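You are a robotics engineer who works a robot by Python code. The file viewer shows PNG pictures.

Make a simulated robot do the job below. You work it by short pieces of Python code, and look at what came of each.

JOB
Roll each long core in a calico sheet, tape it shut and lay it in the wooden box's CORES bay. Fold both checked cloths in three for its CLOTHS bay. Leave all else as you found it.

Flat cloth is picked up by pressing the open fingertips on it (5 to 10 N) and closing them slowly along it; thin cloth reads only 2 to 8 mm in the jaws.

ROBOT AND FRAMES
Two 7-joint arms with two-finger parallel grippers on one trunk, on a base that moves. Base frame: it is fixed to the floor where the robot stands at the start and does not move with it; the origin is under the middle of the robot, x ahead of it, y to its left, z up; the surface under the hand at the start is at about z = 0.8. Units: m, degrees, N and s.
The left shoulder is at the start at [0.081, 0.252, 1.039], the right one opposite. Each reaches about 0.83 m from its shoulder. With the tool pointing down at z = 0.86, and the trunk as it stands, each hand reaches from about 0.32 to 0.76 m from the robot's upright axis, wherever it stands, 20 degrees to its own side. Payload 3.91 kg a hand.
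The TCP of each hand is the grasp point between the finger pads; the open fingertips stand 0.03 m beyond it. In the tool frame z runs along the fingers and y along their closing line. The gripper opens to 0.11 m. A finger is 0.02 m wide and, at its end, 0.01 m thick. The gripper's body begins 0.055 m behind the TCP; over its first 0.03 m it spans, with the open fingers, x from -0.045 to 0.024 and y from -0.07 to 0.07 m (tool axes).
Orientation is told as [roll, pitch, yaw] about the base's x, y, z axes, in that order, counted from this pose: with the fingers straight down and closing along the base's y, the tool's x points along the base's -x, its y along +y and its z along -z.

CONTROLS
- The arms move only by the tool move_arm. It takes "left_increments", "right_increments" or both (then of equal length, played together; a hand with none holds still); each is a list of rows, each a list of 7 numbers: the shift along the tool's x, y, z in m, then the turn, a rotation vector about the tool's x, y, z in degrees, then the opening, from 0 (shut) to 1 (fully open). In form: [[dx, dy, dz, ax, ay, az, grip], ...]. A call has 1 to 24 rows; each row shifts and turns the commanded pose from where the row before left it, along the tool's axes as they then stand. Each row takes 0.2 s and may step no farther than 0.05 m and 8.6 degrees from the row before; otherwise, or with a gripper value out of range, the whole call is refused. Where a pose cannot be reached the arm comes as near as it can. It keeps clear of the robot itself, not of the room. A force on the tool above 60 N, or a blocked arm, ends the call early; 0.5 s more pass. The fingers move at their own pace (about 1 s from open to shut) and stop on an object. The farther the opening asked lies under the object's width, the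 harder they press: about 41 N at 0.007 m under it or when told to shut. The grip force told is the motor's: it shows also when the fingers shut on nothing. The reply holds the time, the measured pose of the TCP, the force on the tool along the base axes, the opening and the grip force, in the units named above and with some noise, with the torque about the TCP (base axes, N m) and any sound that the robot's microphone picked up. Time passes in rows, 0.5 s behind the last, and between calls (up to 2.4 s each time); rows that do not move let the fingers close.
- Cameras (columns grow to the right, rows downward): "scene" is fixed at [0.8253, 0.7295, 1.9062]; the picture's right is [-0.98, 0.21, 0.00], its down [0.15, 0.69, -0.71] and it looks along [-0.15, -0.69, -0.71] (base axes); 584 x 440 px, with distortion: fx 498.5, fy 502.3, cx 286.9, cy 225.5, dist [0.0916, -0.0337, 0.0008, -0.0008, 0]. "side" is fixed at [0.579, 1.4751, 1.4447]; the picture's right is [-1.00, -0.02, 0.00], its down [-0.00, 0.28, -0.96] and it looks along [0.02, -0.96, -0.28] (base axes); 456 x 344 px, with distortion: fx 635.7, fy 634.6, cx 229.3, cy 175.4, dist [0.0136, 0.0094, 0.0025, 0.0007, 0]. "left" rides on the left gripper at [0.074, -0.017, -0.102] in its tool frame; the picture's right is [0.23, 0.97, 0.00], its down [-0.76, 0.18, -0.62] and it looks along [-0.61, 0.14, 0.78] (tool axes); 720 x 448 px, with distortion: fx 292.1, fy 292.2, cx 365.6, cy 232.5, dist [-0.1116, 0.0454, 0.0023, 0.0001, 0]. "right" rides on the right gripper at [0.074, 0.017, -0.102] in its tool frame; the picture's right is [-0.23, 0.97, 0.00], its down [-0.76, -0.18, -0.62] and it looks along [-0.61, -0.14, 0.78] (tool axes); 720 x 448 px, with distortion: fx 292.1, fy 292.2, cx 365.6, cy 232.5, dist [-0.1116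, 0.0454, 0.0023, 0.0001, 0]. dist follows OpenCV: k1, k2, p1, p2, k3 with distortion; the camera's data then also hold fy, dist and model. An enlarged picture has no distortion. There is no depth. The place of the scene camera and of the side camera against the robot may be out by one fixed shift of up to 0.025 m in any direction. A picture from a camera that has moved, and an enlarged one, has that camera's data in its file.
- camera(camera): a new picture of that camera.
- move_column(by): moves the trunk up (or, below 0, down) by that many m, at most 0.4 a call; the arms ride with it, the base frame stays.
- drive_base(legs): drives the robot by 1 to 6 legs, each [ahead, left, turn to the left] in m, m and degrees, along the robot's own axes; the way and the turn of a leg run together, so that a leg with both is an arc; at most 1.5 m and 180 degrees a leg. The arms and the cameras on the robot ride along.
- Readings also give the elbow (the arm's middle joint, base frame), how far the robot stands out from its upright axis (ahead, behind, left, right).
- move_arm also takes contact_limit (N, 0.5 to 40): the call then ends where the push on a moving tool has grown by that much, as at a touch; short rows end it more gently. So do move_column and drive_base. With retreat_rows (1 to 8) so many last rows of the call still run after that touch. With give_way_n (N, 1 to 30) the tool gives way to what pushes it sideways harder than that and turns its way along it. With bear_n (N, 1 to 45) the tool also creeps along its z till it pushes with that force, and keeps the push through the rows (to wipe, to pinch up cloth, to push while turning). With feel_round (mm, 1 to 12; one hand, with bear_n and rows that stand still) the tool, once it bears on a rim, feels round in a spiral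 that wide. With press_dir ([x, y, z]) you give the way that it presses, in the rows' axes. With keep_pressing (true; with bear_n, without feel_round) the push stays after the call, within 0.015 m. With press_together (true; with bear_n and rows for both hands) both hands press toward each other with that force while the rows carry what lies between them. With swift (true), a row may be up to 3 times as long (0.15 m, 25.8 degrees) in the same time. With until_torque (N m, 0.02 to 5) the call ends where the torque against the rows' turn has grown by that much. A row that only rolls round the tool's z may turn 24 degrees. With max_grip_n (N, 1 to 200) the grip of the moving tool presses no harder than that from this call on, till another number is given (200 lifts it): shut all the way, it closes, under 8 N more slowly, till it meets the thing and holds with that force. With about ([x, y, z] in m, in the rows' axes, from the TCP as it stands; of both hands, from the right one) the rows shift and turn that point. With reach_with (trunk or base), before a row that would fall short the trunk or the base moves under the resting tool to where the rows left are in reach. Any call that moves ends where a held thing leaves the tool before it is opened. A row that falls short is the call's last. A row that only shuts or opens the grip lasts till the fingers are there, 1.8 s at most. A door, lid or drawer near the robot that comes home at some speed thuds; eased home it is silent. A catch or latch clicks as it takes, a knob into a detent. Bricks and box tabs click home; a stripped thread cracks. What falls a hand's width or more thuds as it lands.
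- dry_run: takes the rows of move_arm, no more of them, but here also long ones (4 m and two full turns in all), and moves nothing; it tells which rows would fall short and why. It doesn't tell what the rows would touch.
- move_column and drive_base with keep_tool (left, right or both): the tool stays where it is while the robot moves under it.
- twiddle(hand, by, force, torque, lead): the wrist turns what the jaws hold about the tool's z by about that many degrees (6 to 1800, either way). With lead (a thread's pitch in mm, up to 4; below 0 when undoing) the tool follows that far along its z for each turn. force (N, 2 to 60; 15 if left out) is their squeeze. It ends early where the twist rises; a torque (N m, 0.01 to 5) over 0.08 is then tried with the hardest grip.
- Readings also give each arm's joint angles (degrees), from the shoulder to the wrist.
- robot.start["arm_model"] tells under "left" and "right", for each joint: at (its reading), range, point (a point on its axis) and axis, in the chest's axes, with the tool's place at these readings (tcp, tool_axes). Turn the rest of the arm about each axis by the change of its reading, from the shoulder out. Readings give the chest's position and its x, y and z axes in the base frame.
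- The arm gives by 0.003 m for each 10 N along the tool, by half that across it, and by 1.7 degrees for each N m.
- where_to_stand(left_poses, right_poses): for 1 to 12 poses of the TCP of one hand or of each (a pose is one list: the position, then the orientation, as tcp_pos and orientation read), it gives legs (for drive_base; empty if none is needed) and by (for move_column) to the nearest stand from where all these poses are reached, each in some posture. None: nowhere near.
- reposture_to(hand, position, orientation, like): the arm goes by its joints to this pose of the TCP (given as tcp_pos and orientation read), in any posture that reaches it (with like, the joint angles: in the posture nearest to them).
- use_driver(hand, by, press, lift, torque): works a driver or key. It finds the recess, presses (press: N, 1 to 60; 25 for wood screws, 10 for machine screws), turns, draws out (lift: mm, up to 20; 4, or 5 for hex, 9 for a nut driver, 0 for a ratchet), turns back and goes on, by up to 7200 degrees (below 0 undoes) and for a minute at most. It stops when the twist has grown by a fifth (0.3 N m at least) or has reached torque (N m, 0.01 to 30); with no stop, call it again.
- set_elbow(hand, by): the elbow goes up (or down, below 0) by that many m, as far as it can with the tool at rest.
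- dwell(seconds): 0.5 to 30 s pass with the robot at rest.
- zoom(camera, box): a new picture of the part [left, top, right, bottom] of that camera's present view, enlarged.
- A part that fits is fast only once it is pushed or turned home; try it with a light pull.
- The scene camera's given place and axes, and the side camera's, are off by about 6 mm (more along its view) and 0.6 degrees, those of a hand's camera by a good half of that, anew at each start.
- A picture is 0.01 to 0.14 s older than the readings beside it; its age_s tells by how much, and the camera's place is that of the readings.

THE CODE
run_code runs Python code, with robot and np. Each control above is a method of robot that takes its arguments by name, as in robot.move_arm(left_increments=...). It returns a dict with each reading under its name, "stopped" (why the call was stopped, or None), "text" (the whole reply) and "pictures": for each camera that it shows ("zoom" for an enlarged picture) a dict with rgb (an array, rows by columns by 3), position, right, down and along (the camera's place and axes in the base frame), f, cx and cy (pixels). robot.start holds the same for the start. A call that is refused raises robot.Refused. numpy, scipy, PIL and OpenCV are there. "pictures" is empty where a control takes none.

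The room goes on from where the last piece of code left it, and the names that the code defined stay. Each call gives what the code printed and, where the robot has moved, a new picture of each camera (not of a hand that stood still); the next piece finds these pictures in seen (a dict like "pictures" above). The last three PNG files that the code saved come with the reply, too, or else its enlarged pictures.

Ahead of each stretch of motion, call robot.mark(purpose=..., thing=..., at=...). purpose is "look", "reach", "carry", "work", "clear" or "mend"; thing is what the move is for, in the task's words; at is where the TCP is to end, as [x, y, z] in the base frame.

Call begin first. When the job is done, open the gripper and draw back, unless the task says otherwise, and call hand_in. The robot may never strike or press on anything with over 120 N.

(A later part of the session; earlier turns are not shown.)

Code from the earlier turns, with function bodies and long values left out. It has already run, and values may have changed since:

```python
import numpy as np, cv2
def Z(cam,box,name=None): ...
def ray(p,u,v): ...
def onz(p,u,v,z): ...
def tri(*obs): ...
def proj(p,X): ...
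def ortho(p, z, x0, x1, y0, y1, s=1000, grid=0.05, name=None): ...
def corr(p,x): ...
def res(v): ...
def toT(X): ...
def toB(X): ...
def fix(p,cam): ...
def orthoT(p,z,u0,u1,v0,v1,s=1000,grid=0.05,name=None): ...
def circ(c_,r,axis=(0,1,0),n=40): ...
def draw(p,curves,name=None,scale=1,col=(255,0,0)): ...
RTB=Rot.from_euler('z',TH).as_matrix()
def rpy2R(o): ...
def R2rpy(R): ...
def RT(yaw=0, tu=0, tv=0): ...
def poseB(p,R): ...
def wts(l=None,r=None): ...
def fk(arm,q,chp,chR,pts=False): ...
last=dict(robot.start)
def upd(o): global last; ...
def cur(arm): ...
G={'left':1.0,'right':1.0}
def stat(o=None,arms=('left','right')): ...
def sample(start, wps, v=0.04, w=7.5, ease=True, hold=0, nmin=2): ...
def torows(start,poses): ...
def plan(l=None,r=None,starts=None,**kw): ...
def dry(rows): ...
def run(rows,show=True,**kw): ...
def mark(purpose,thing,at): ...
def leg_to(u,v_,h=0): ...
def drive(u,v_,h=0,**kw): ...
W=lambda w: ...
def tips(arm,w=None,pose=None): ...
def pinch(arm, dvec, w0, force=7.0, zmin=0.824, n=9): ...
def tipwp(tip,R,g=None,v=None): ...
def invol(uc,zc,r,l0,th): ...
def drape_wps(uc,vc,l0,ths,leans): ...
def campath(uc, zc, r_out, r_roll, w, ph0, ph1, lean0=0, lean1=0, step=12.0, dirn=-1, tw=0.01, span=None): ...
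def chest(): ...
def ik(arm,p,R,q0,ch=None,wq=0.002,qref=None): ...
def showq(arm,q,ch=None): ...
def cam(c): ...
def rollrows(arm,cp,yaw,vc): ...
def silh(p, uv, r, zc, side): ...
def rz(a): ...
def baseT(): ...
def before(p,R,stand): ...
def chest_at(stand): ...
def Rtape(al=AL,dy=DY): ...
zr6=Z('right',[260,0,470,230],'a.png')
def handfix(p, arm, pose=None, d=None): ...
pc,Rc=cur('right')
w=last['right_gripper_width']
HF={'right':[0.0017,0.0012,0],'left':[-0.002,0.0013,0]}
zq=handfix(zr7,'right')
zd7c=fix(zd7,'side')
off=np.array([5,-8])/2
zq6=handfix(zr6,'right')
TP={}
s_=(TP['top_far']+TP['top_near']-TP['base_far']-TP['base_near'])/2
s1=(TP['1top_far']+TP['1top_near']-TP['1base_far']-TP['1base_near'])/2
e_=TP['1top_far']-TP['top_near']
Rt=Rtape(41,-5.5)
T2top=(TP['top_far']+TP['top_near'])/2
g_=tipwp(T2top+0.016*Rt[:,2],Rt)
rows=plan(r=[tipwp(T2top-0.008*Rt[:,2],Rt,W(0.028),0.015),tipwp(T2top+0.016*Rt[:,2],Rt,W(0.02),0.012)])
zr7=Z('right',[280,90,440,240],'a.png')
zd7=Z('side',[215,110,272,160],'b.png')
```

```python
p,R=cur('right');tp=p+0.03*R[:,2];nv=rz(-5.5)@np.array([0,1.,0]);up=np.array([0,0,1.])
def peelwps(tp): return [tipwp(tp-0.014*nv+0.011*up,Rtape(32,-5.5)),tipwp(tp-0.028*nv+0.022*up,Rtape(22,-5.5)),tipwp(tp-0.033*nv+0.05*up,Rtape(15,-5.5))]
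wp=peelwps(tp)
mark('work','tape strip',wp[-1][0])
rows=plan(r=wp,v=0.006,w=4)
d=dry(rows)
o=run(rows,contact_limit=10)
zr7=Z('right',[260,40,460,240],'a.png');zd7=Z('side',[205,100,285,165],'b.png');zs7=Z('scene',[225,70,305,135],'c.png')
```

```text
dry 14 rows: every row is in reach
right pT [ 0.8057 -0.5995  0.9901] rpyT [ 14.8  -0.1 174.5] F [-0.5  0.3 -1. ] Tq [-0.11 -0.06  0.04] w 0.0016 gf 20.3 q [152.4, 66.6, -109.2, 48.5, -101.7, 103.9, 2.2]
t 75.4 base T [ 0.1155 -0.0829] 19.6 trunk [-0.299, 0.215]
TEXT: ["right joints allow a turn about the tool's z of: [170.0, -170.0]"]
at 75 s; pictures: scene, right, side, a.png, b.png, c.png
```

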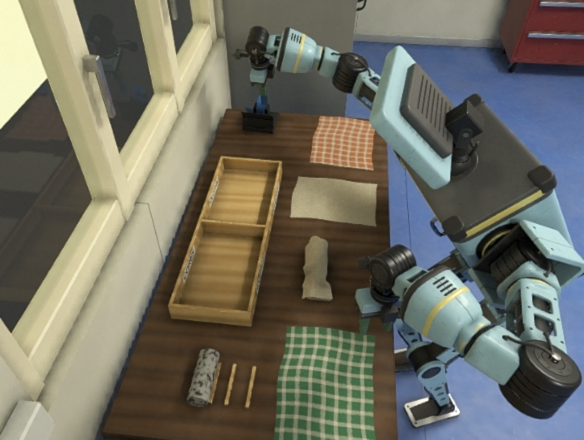

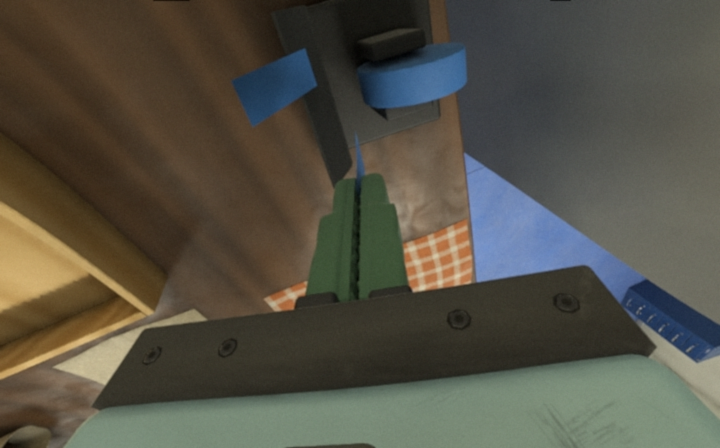

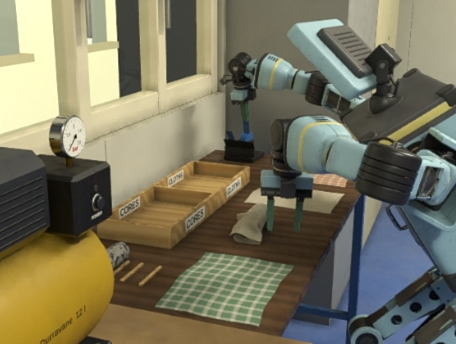

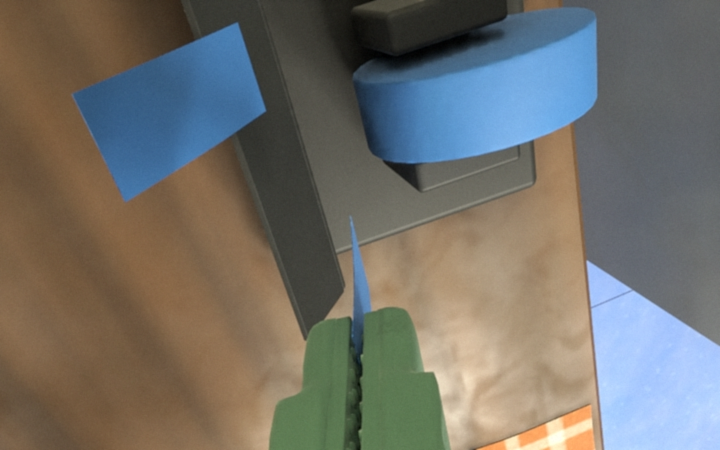

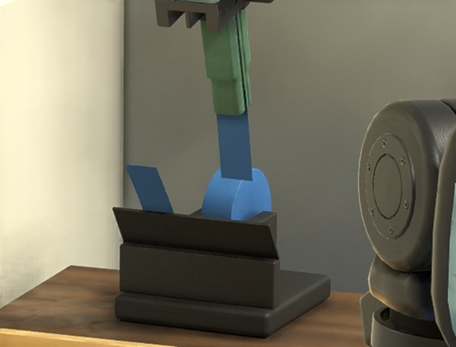

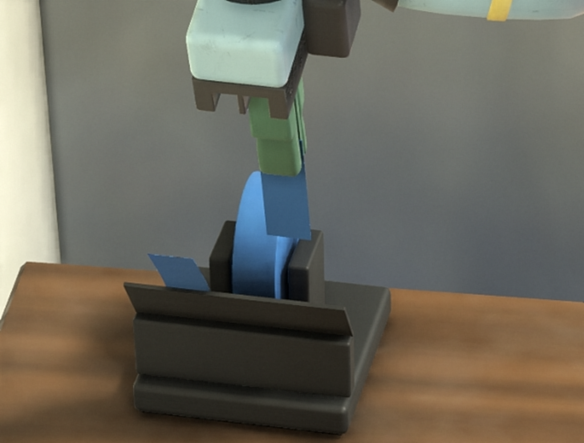

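```python
def pinpose(uc,zc,r,ph,lean,vc,yaw=-90,edge=-0.009,lift=0.0,back=0.0):
    # tool pose with the fingertip point 'edge' (along the closing line, + toward +u) on the roll at angle ph (negative = far side)
    a=np.radians(ph);n=np.array([-np.sin(a),0,np.cos(a)]);R=RT(yaw,lean);l=np.radians(lean);ey=np.array([np.cos(l),0,np.sin(l)])
    return tipwp(np.array([uc,vc,zc])+(r+lift)*n-edge*ey-back*R[:,2],R)
h_=pinpose(0.558,0.829,0.0275,-45,45,0.05,lift=0.03,back=0.01);print(h_[0])
mark('carry','tape strip',pinpose(0.558,0.829,0.0275,-45,45,0.05)[0])
rows=plan(r=[([0.79,-0.55,1.015],rz(10)@RT(180,0,-16),None,0.035),([0.63,-0.12,0.99],RT(-110,36),None),(h_[0]+[0.005,-0.02,0.025],RT(-92,44),None),(h_[0],h_[1],None,0.02)],v=0.045,w=7)
d=dry(rows)
if 'every row' in d['text']:
    o=run(rows)
    Rp=handfix(cam('right'),'right');draw(Rp,tips('right')+[circ([0.558,v_,0.829],0.0275) for v_ in(0.12,0.05,0.0)],'a.png',scale=2)
    z1=Z('side',[205,185,305,260],'b.png');z2=Z('scene',[275,225,375,305],'c.png')
```

```text
[0.5767 0.05   0.9043]
dry 20 rows: every row is in reach
right pT [0.5781 0.0507 0.9038] rpyT [ 45.    0.1 -90.4] F [ 0.3 -0.8 -0.5] Tq [ 0.05 -0.06  0.03] w 0.0016 gf 20.5 q [142.0, 8.6, -105.9, 117.6, -115.2, 98.2, 38.5]
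t 79.9 base T [ 0.1155 -0.0829] 19.6 trunk [-0.299, 0.215]
TEXT: ["right joints allow a turn about the tool's z of: [140.0, -220.0]"]
at 80 s; pictures: scene, right, side, a.png, b.png, c.png
```

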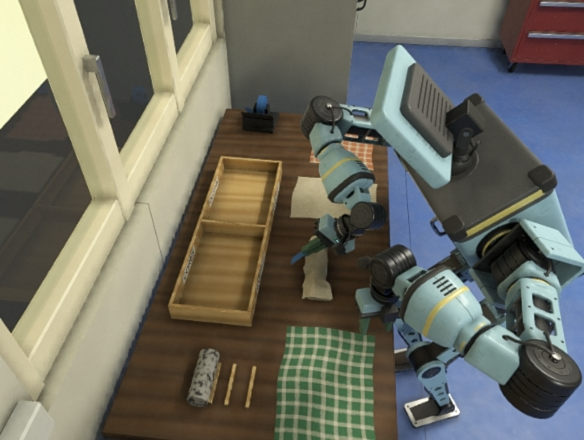

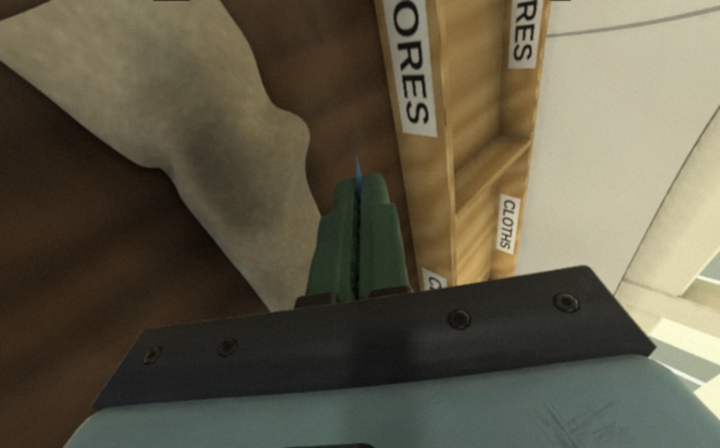

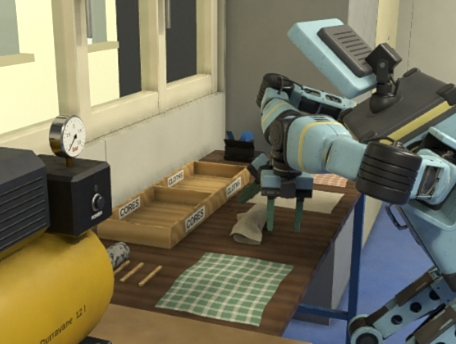

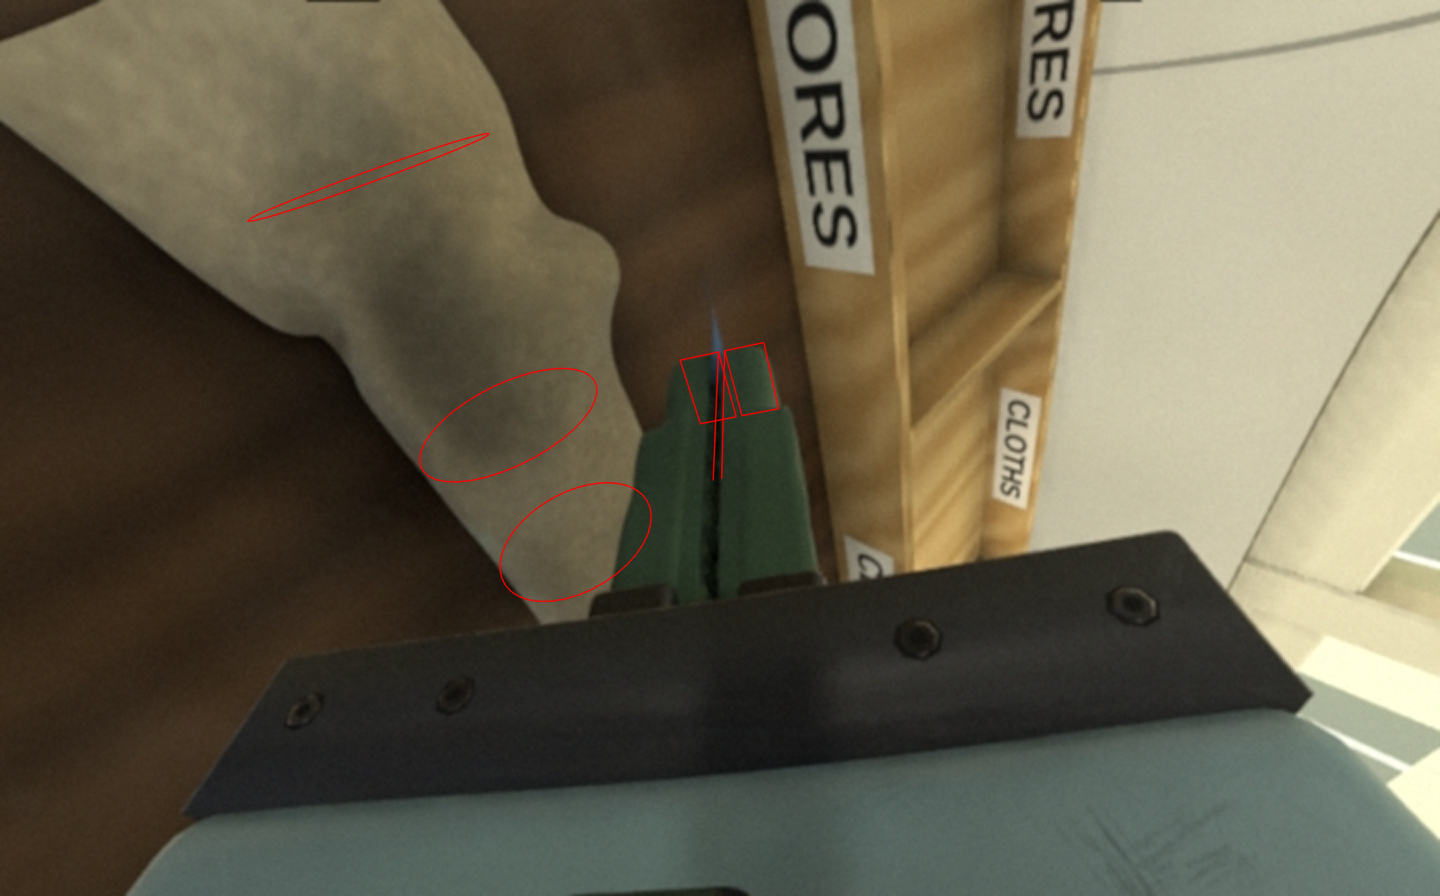

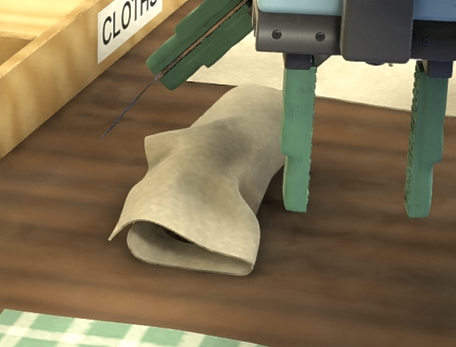

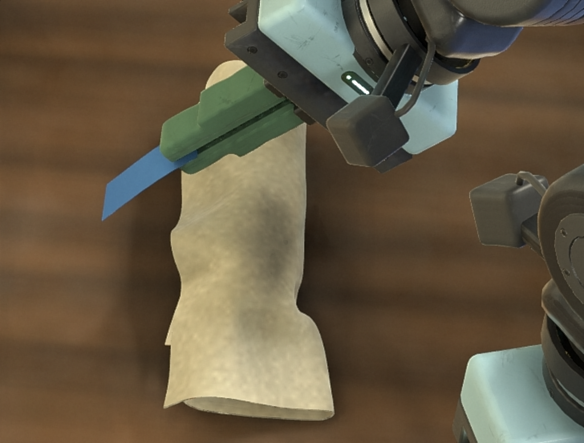

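```python
vt=0.046
p0=pinpose(0.558,0.829,0.0275,-43,45,vt)
dv=np.array([np.sin(np.radians(22)),0,np.cos(np.radians(22))])
mark('work','tape strip',p0[0])
rows=plan(r=[(p0[0]+0.012*dv,p0[1],None,0.005),(p0[0]-0.005*dv,p0[1],None,0.003)],ease=False)
o=run(rows,contact_limit=3.5)
print(cur('right')[0]-p0[0])
Rp=handfix(cam('right'),'right');zr=Z('right',[230,60,450,260],'a.png')
z1=Z('side',[215,195,285,250],'b.png');z2=Z('scene',[285,240,345,290],'c.png')
```

```text
STOPPED: stopped in row 10 (right hand): the force on the tool changed by as much as was asked; the commanded pose now lies on the row's line, as far along as the tool got
right pT [0.5619 0.0462 0.8788] rpyT [ 45.    0.1 -89.9] F [ 1.1 -0.6  0.7] Tq [ 0.06 -0.08  0.01] w 0.0016 gf 21.3 q [139.5, 7.1, -107.7, 120.0, -117.5, 99.1, 42.8]
t 82.4 base T [ 0.1155 -0.0829] 19.6 trunk [-0.3, 0.215]
TEXT: ["right joints allow a turn about the tool's z of: [140.0, -220.0]", "stopped in row 10 (right hand): the force on the tool changed by as much as was asked; the commanded pose now lies on the row's line, as far along as the tool got"]
[0.     0.0002 0.0021]
at 82 s; pictures: scene, right, side, a.png, b.png, c.png
```

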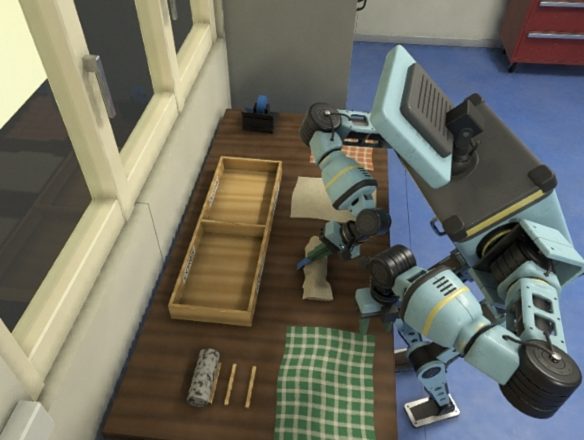

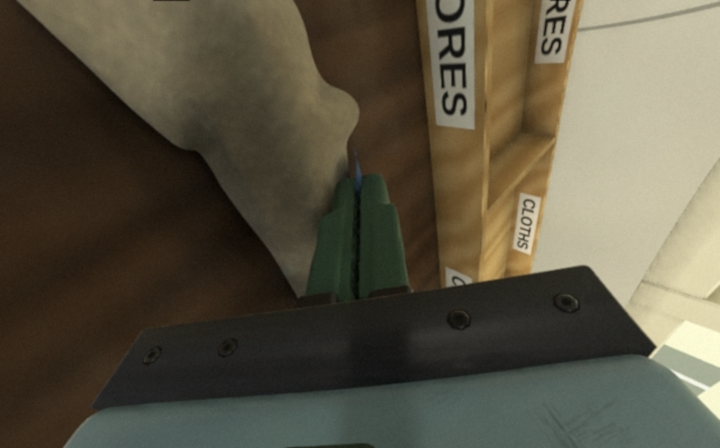

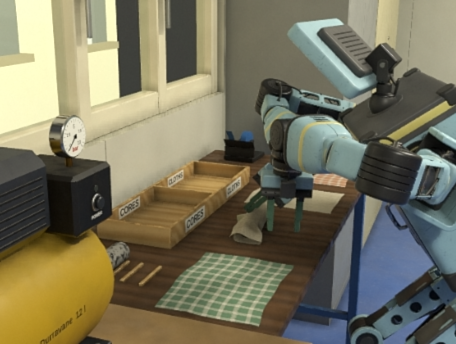

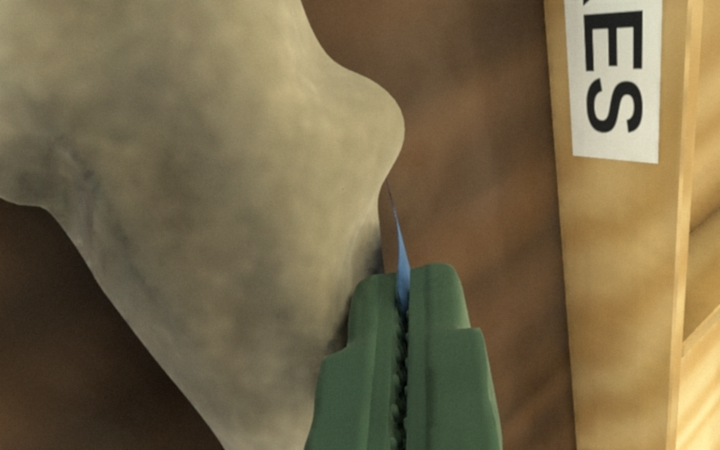

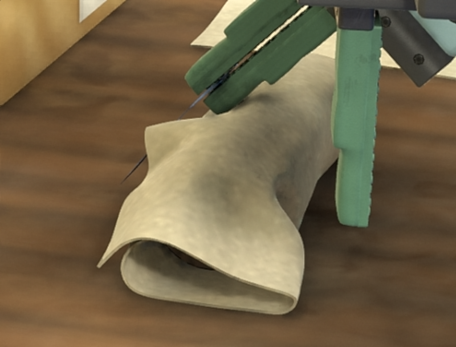

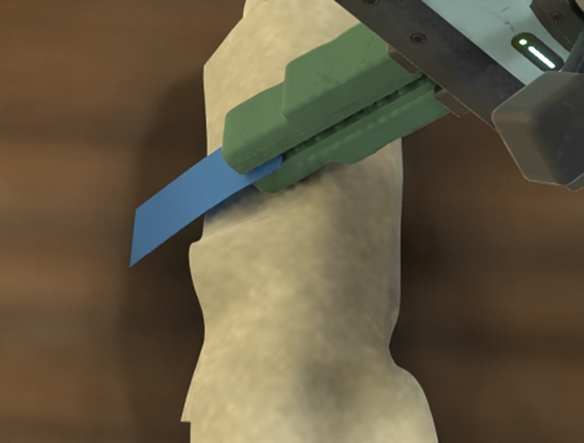

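```python
def pivotpath(uc,zc,r,rr_,ph0,phs,leans,vc,edge=-0.009):
    return [pinpose(uc-rr_*np.radians(ph-ph0),zc,r,ph,ln,vc,edge=edge) for ph,ln in zip(phs,leans)]
phs=np.linspace(-43,2,9);lns=np.linspace(45,22,9)
ps=pivotpath(0.558,0.829,0.0275,0.027,-43,phs,lns,vt)
ps=[(x[0],x[1],0.0) for x in ps]
rr=[[0,-0.0008,0.0006,0,0,0,0.0]]+torows(ps[0],ps[1:])
d=dry({'right':rr})
o=run({'right':rr},bear_n=4.5,press_dir=[0,-0.55,0.83],keep_pressing=True)
print(cur('right')[0]-ps[-1][0])
zr=Z('right',[250,70,470,260],'a.png')
z1=Z('side',[220,195,290,250],'b.png');z2=Z('scene',[290,240,350,290],'c.png')
```

```text
dry 9 rows: every row is in reach
right pT [0.5327 0.046  0.8837] rpyT [ 21.9  -0.2 -89.9] F [-0.1 -0.7  1.5] Tq [ 0.06 -0.05  0.01] w 0.0016 gf 20.9 q [135.6, 12.9, -97.0, 116.5, -99.8, 93.1, 32.8]
t 84.7 base T [ 0.1155 -0.0829] 19.6 trunk [-0.3, 0.215]
TEXT: ["right joints allow a turn about the tool's z of: [140.0, -200.0]"]
[-0.0002  0.     -0.004 ]
at 85 s; pictures: scene, right, side, a.png, b.png, c.png
```

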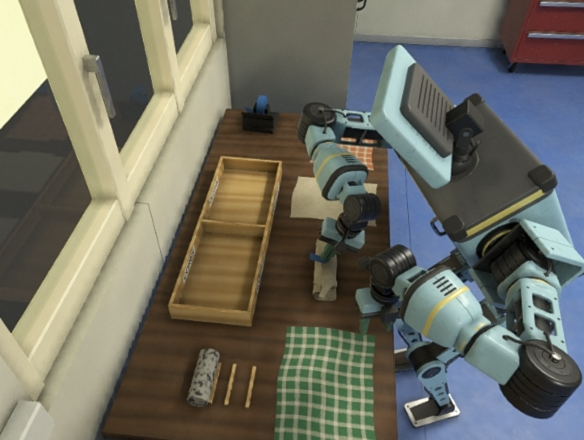

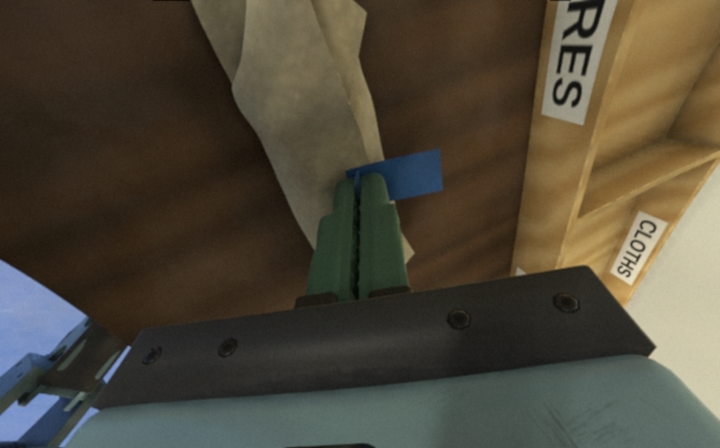

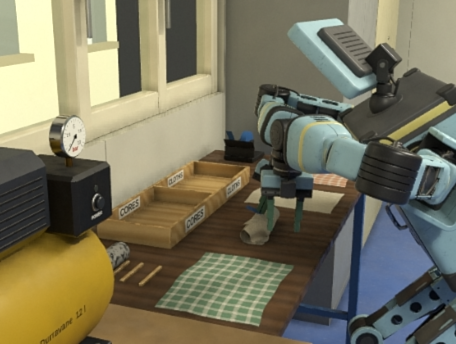

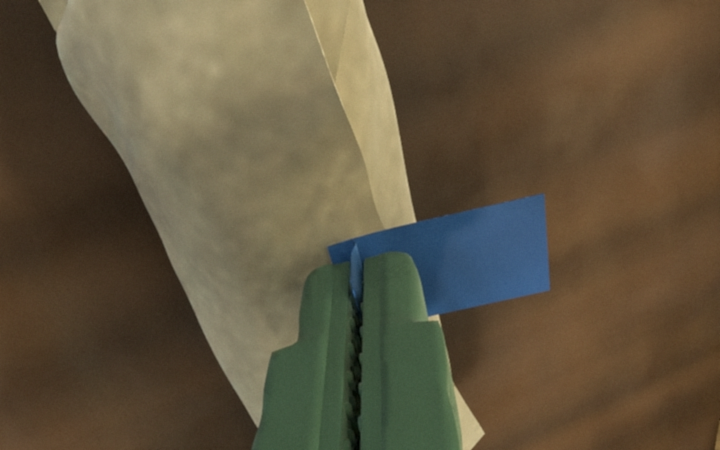

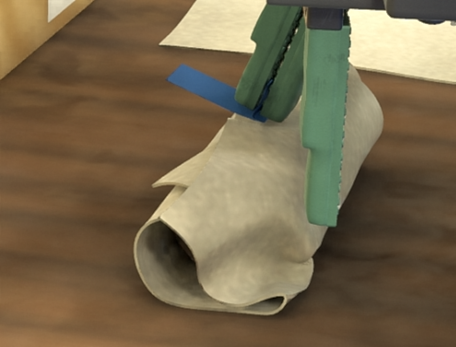

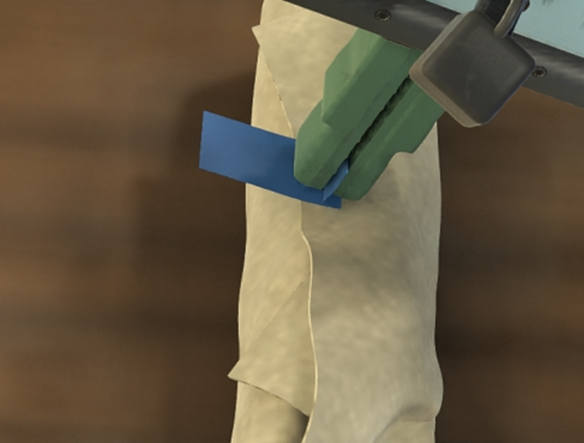

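```python
Rp=handfix(cam('right'),'right')
for uv in[(240,110),(265,150),(288,200),(312,247)]: print('near',silh(Rp,uv,0.0275,0.829,-1))
for uv in[(371,100),(379,135),(383,158)]: print('far',silh(Rp,uv,0.0275,0.829,1))
zq=handfix(zr,'right');z2c=fix(z2,'scene');z1c=fix(z1,'side')
for n,a_,b_,c_ in[('tipL',(545,194),(199,168),(167,80)),('tipR',(550,290),(204,110),(184,64)),('foldL',(328,247),(341,209),(267,122))]:
    x,e=tri((zq,*a_),(z2c,*b_),(z1c,*c_));print(n,toT(x),e)
x,e=tri((zq,378,222),(z2c,302,203));print('seam',toT(x),e)
z4=Z('scene',[308,250,334,272],'a.png');z5=Z('side',[242,200,272,223],'b.png');z6=Z('right',[325,140,395,200],'c.png')
```

```text
near (np.float64(0.5301), np.float64(0.099))
near (np.float64(0.5331), np.float64(0.077))
near (np.float64(0.5333), np.float64(0.046))
near (np.float64(0.5347), np.float64(0.008))
far (np.float64(0.5385), np.float64(0.085))
far (np.float64(0.5388), np.float64(0.066))
far (np.float64(0.5383), np.float64(0.052))
tipL [0.5839 0.0583 0.8654] [0.001, 0.0006, 0.0013]
tipR [0.5845 0.033  0.864 ] [0.0009, 0.0005, 0.001]
foldL [0.5387 0.0584 0.8519] [0.001, 0.0013, 0.0008]
seam [0.5507 0.0618 0.8568] [0.0014, 0.0014]
at 85 s; pictures: a.png, b.png, c.png
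```

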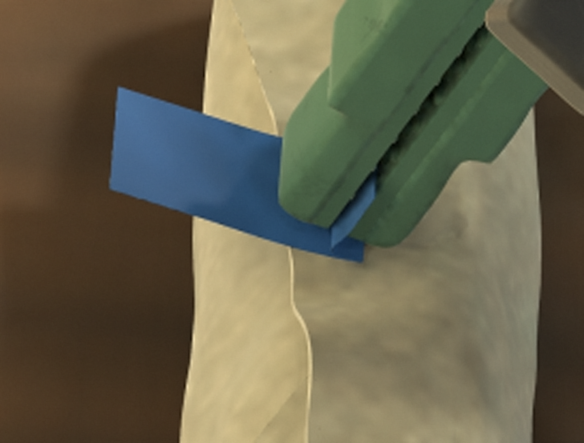

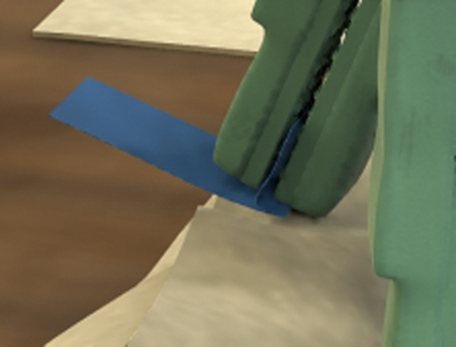

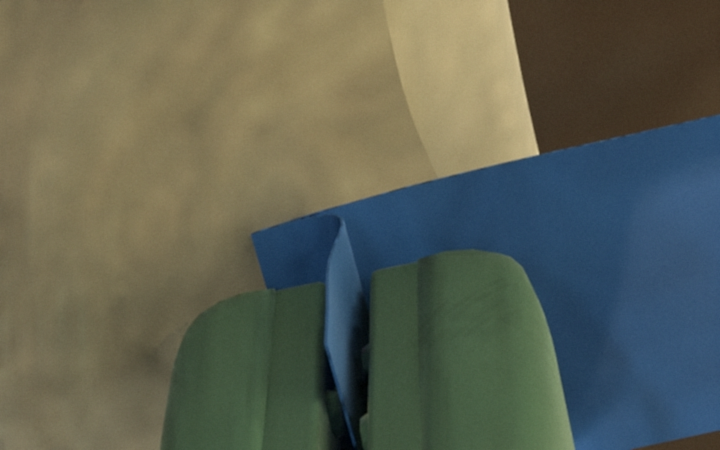

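```python
cp=campath(0.536,0.8268,0.026,0.0265,0.0016,0,8,22,-4,step=7,tw=0.0085)
print(cp)
rr=rollrows('right',cp,-90,vt)
o=run({'right':[[0,0,0,0,0,0,0.0]]*2+rr+[[0,0,0,0,0,0,0.0]]*3},bear_n=7.0,keep_pressing=True)
p,R=cur('right');print('tip',p+0.03*R[:,2])
z4=Z('scene',[310,245,355,280],'a.png');z5=Z('side',[240,195,300,240],'b.png');z6=Z('right',[280,110,460,240],'c.png')
```

```text
[[ 0.5446  0.8563 22.      0.      0.536  -0.    ]
 [ 0.5384  0.8556 18.6909  7.      0.5328  7.    ]
 [ 0.5322  0.8545 15.3818 14.      0.5295 14.    ]
 [ 0.526   0.8533 12.0727 21.      0.5263 12.1023]
 [ 0.5197  0.8526  8.7636 28.      0.523   9.2681]
 [ 0.5133  0.8523  5.4545 35.      0.5198  5.2485]
 [ 0.5068  0.8525  2.1455 42.      0.5166  1.9459]
 [ 0.5004  0.8527 -1.1636 49.      0.5133  8.0093]]
right pT [0.5011 0.0458 0.8802] rpyT [ -1.    0.1 -89.7] F [-0.9 -0.7  6.6] Tq [ 0.   -0.1  -0.01] w 0.0016 gf 20.4 q [128.7, 16.5, -89.6, 111.4, -83.9, 89.4, 24.4]
t 87.2 base T [ 0.1154 -0.0829] 19.6 trunk [-0.3, 0.215]
TEXT: ["right joints allow a turn about the tool's z of: [150.0, -190.0]"]
tip [0.5006 0.0458 0.8502]
at 87 s; pictures: scene, right, side, a.png, b.png, c.png
```

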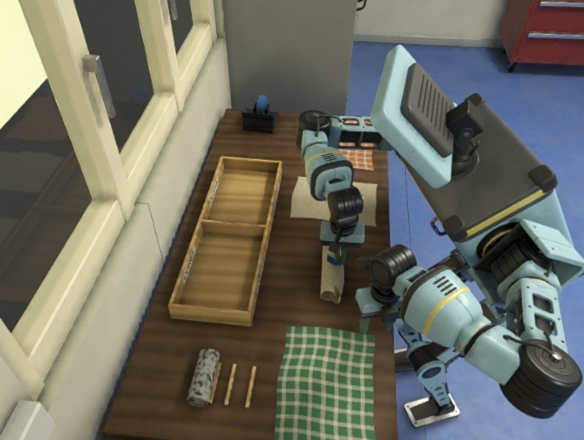

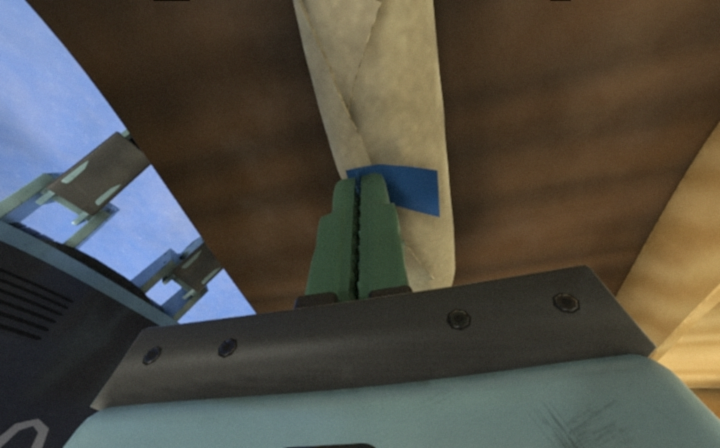

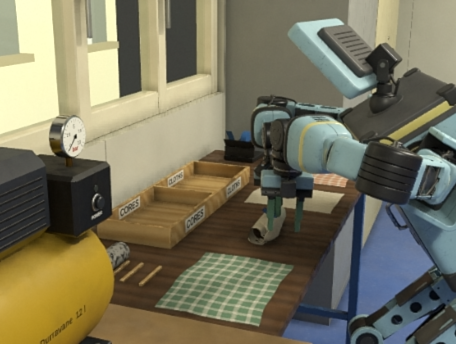

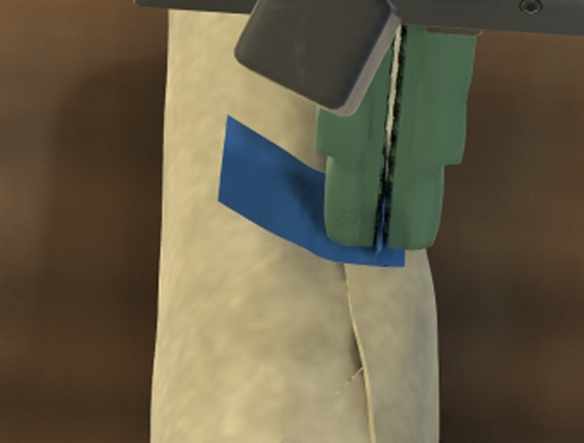

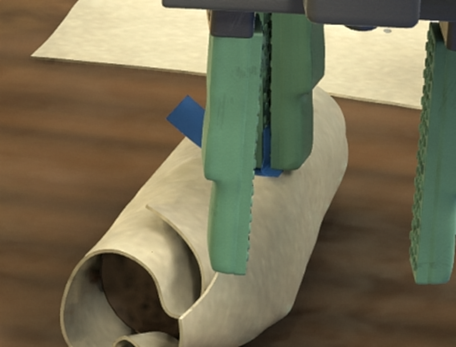

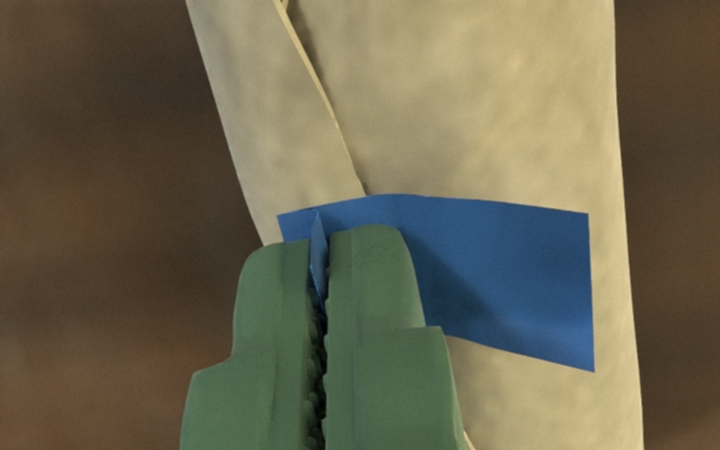

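```python
Rp=handfix(cam('right'),'right')
print([silh(Rp,uv,0.0265,0.827,-1) for uv in[(311,80),(328,135),(341,175)]],[silh(Rp,uv,0.0265,0.827,1) for uv in[(444,100),(449,160),(454,240)]])
# tool y is +u ; roll back 18 degrees, then open with the far finger at rest
rr=[[0,0.0042,-0.0002,0,0,0,0.0]]*4
n=5;w1=0.026
rr+=[[0,-w1/2/n,0,0,0,0,W(w1*(i+1)/n)] for i in range(n)]+[[0,0,0,0,0,0,W(w1)]]
o=run({'right':rr},bear_n=7.0,keep_pressing=True)
p,R=cur('right');print('tip',p+0.03*R[:,2])
z4=Z('scene',[310,245,355,280],'a.png');z5=Z('side',[240,195,300,240],'b.png');z6=Z('right',[280,110,460,240],'c.png')
```

```text
[(np.float64(0.5133), np.float64(0.102)), (np.float64(0.5133), np.float64(0.074)), (np.float64(0.5136), np.float64(0.05))] [(np.float64(0.5219), np.float64(0.079)), (np.float64(0.5223), np.float64(0.046)), (np.float64(0.5226), np.float64(-0.013))]
right pT [0.5052 0.0459 0.8829] rpyT [ -1.1   0.1 -89.6] F [-0.1 -0.1  6.8] Tq [ 0.   -0.16 -0.01] w 0.0259 gf 0.1 q [128.8, 16.8, -89.2, 110.8, -83.6, 89.8, 23.4]
t 89.4 base T [ 0.1155 -0.0829] 19.6 trunk [-0.3, 0.215]
TEXT: ["right joints allow a turn about the tool's z of: [150.0, -190.0]"]
tip [0.5046 0.046  0.8529]
at 89 s; pictures: scene, right, side, a.png, b.png, c.png
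```

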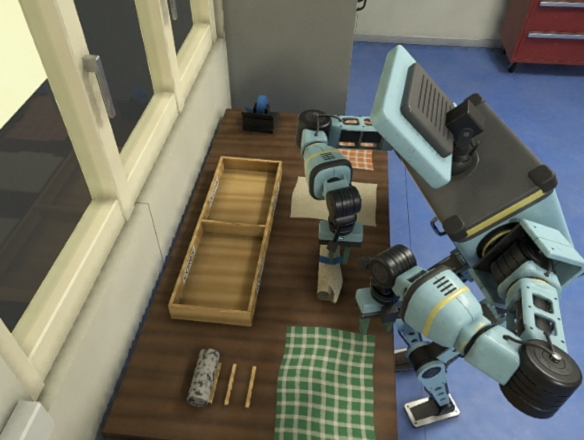

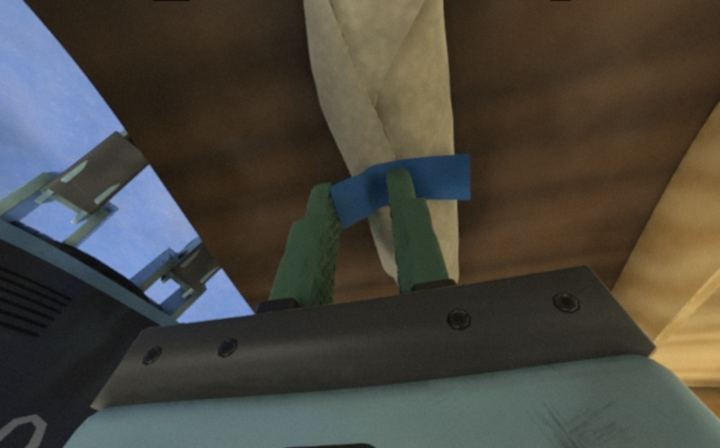

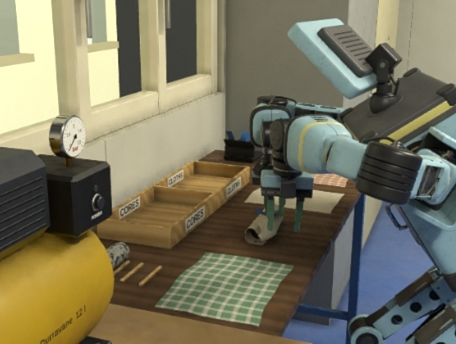

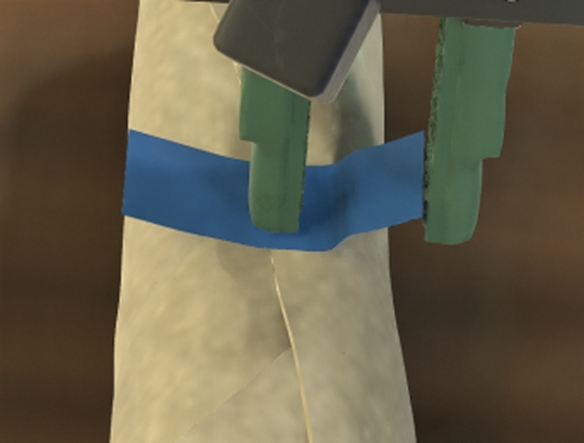

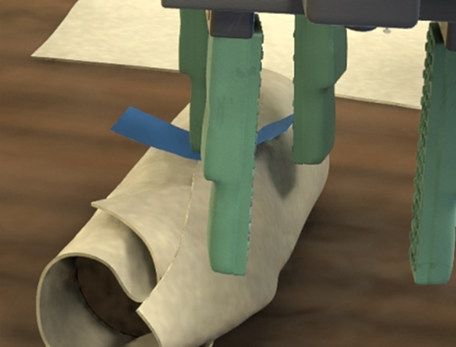

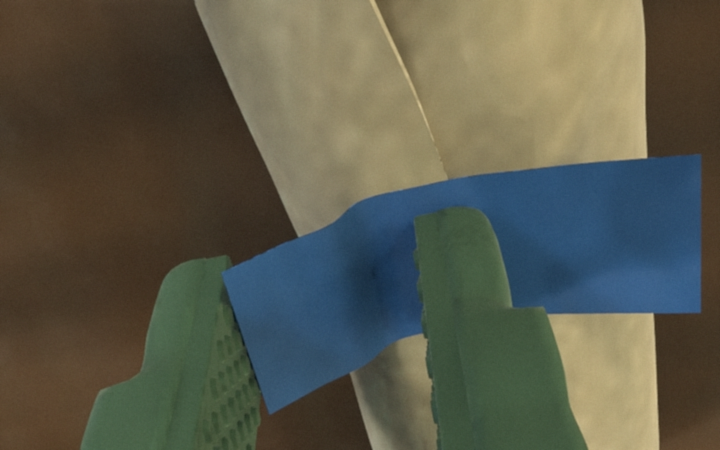

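```python
uc=0.5255
rows=plan(r=[tipwp([0.5015,vt,0.857],RT(-90,0),W(0.033),0.005),tipwp([0.503,vt,0.872],RT(-90,0),W(0.036),0.01),tipwp([uc,vt,0.873],RT(-90,0),W(0.036),0.012)],hold=1)
o=run(rows)
z4=Z('scene',[310,245,355,280],'a.png');z5=Z('side',[235,195,295,240],'b.png');z6=Z('right',[280,90,460,230],'c.png')
```

```text
right pT [0.5256 0.0456 0.9009] rpyT [  0.    0.  -90.1] F [-0.1 -0.3 -0.3] Tq [ 0.02 -0.03 -0.01] w 0.0369 gf 0.1 q [130.3, 17.5, -88.0, 108.2, -82.7, 91.8, 20.7]
t 90.9 base T [ 0.1155 -0.0829] 19.6 trunk [-0.3, 0.215]
TEXT: ["right joints allow a turn about the tool's z of: [150.0, -190.0]"]
at 91 s; pictures: scene, right, side, a.png, b.png, c.png
```

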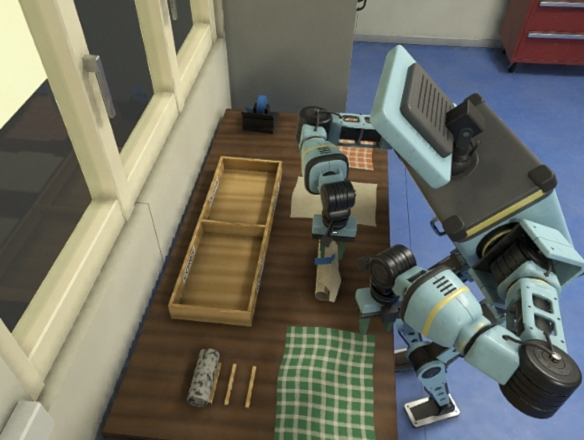

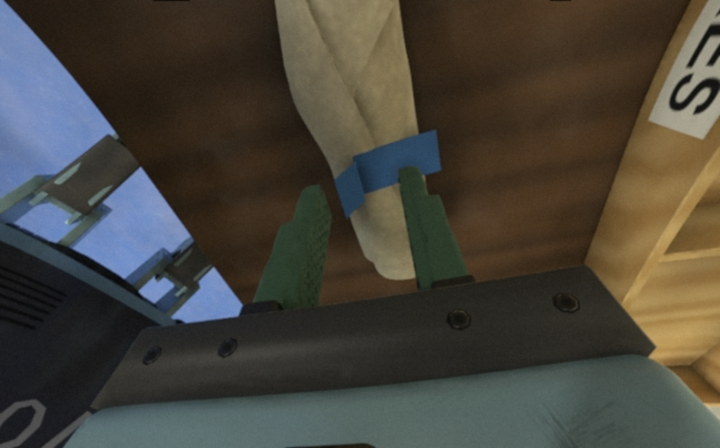

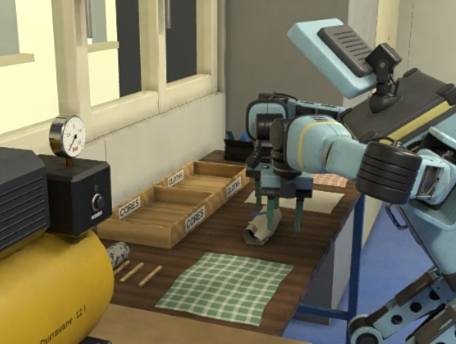

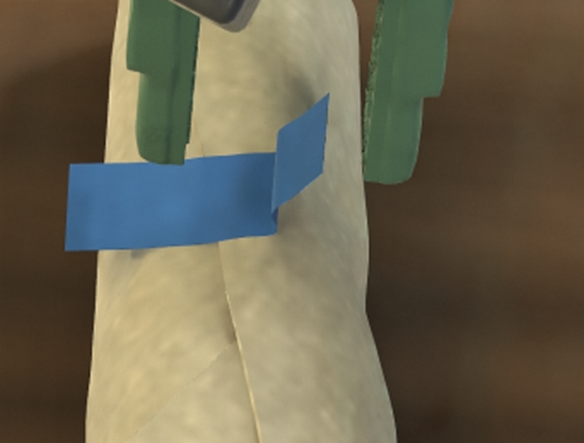

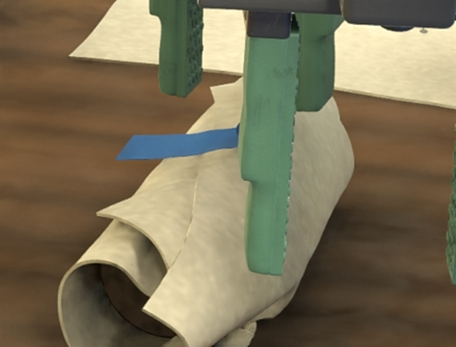

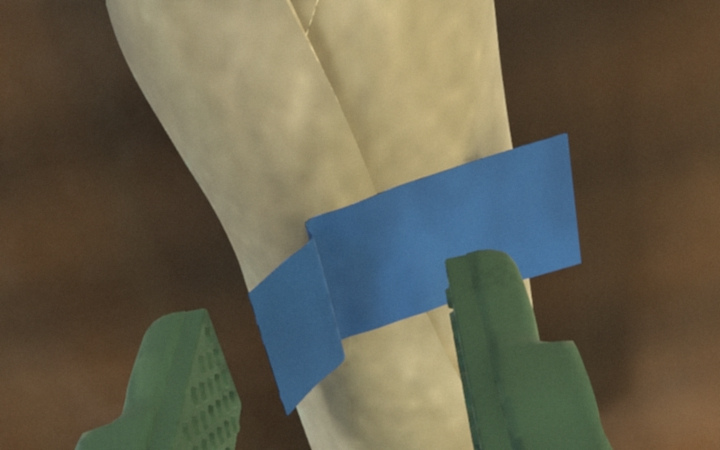

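```python
Rp=handfix(cam('right'),'right')
a_=[silh(Rp,uv,0.0265,0.827,-1) for uv in[(320,145),(332,172),(358,240)]];b_=[silh(Rp,uv,0.0265,0.827,1) for uv in[(413,100),(417,130),(427,185)]];print(a_,b_)
zq=handfix(z6,'right');z4c=fix(z4,'scene')
for n,a1,b1 in[('tipL',(567,133),(65,251)),('tipR',(581,263),(70,164)),('kinkL',(306,220),(277,233)),('heldL',(249,292),(323,173)),('heldR',(288,414),(329,93)),('seam',(378,193),(219,242))]:
    x,e=tri((zq,*a1),(z4c,*b1));print(n,toT(x),e)
```

```text
[(np.float64(0.528), np.float64(0.063)), (np.float64(0.5298), np.float64(0.044)), (np.float64(0.5322), np.float64(-0.015))] [(np.float64(0.5346), np.float64(0.075)), (np.float64(0.5345), np.float64(0.057)), (np.float64(0.5362), np.float64(0.018))]
tipL [0.569  0.0623 0.8484] [0.0001, 0.0001]
tipR [0.5697 0.0376 0.8488] [0.0003, 0.0003]
kinkL [0.5239 0.0629 0.8616] [0.0001, 0.0001]
heldL [0.5155 0.0621 0.8813] [0.0, 0.0]
heldR [0.5154 0.0397 0.8821] [0.0, 0.0]
seam [0.5361 0.0627 0.8566] [0.0, 0.0]
at 91 s; pictures: none, as the robot has not moved
```

```python
vt=0.049;Rv=RT(-90,0)
rows=plan(r=[tipwp([0.527,0.047,0.888],Rv,None,0.012),tipwp([0.545,vt,0.890],Rv,None,0.012),tipwp([0.543,vt,0.875],Rv,None,0.008),tipwp([0.535,vt,0.861],Rv,None,0.006),tipwp([0.532,vt,0.852],Rv,None,0.005)])
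o=run(rows)
o=run({'right':[[0,0,0.002,0,0,0,G['right']]]*2+[[0,0,0,0,0,0,G['right']]]*6},bear_n=10,keep_pressing=True)
p,R=cur('right');print('tip',p+0.03*R[:,2])
z4=Z('scene',[305,245,350,280],'a.png');z5=Z('side',[235,195,295,240],'b.png');z6=Z('right',[280,110,460,240],'c.png')
```

```text
right pT [0.5318 0.0488 0.882 ] rpyT [  0.1   0.  -90. ] F [-0.3 -0.4  0. ] Tq [ 0.07 -0.04 -0.01] w 0.0369 gf 0.0 q [128.2, 17.3, -89.2, 107.1, -85.2, 90.9, 19.7]
t 93.4 base T [ 0.1155 -0.0829] 19.6 trunk [-0.3, 0.215]
TEXT: ["right joints allow a turn about the tool's z of: [150.0, -190.0]"]
right pT [0.5336 0.0494 0.8751] rpyT [  0.4   0.  -90.2] F [ 2.1 -0.6 10.7] Tq [-0.05 -0.28  0.03] w 0.0364 gf 1.5 q [127.6, 17.3, -89.6, 107.0, -86.4, 90.5, 19.7]
t 95.3 base T [ 0.1155 -0.0829] 19.6 trunk [-0.3, 0.215]
TEXT: ["right joints allow a turn about the tool's z of: [150.0, -190.0]"]
tip [0.5338 0.0494 0.8451]
at 95 s; pictures: scene, right, side, a.png, b.png, c.png
```

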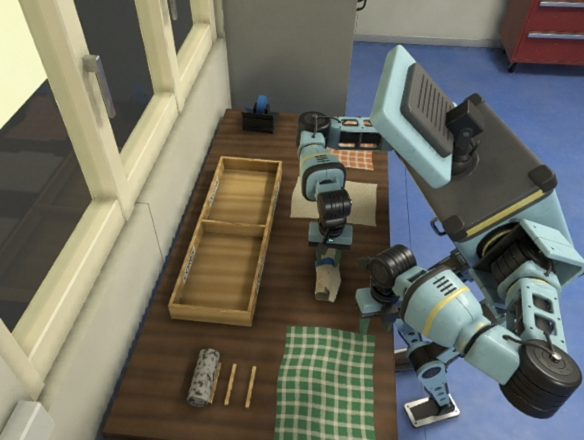

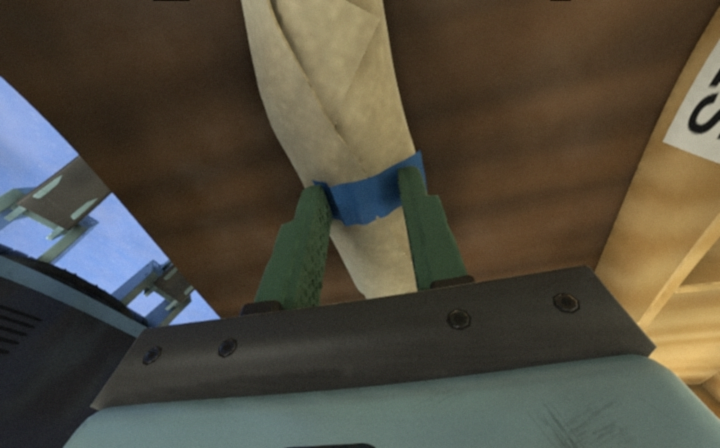

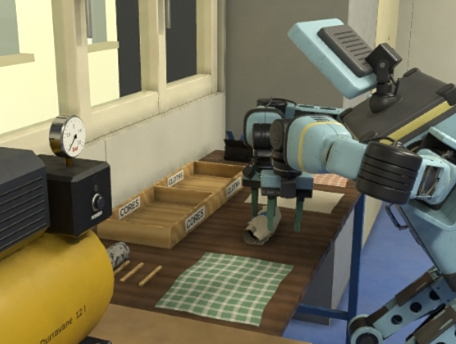

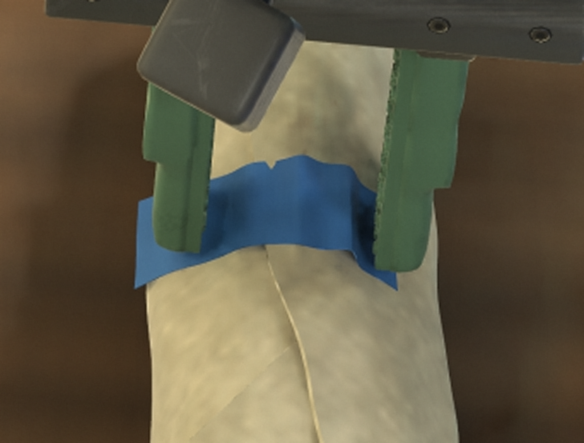

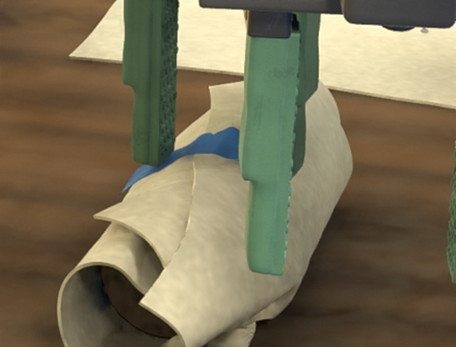

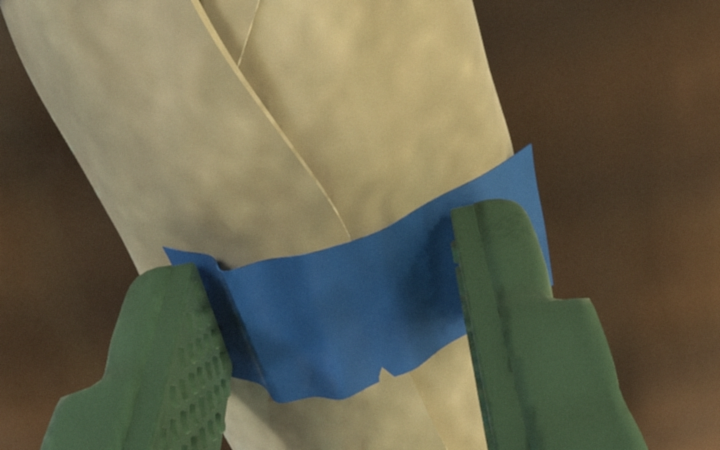

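```python
mark('reach','taped roll',[0.541,0.055,0.848])
Rg=RT(-90,-20);cR=np.array([0.533,0.055,0.827])
rows=plan(r=[tipwp([0.5335,vt,0.857],Rv,W(0.04),0.008),tipwp(cR-0.03*Rg[:,2],Rg,W(0.07),0.01)],hold=1)
o=run(rows)
z4=Z('scene',[305,245,350,280],'a.png');z5=Z('side',[235,195,295,240],'b.png');z6=Z('right',[280,100,460,230],'c.png')
```

```text
right pT [0.5521 0.0548 0.8794] rpyT [-20.5  -0.3 -89.9] F [-0.5 -0.1  0.3] Tq [ 0.01 -0.08  0.  ] w 0.0701 gf 0.0 q [121.7, 17.6, -84.3, 91.5, -71.2, 93.9, 5.1]
t 97.0 base T [ 0.1155 -0.0829] 19.6 trunk [-0.3, 0.215]
TEXT: ["right joints allow a turn about the tool's z of: [200.0, -180.0]"]
at 97 s; pictures: scene, right, side, a.png, b.png, c.png
```

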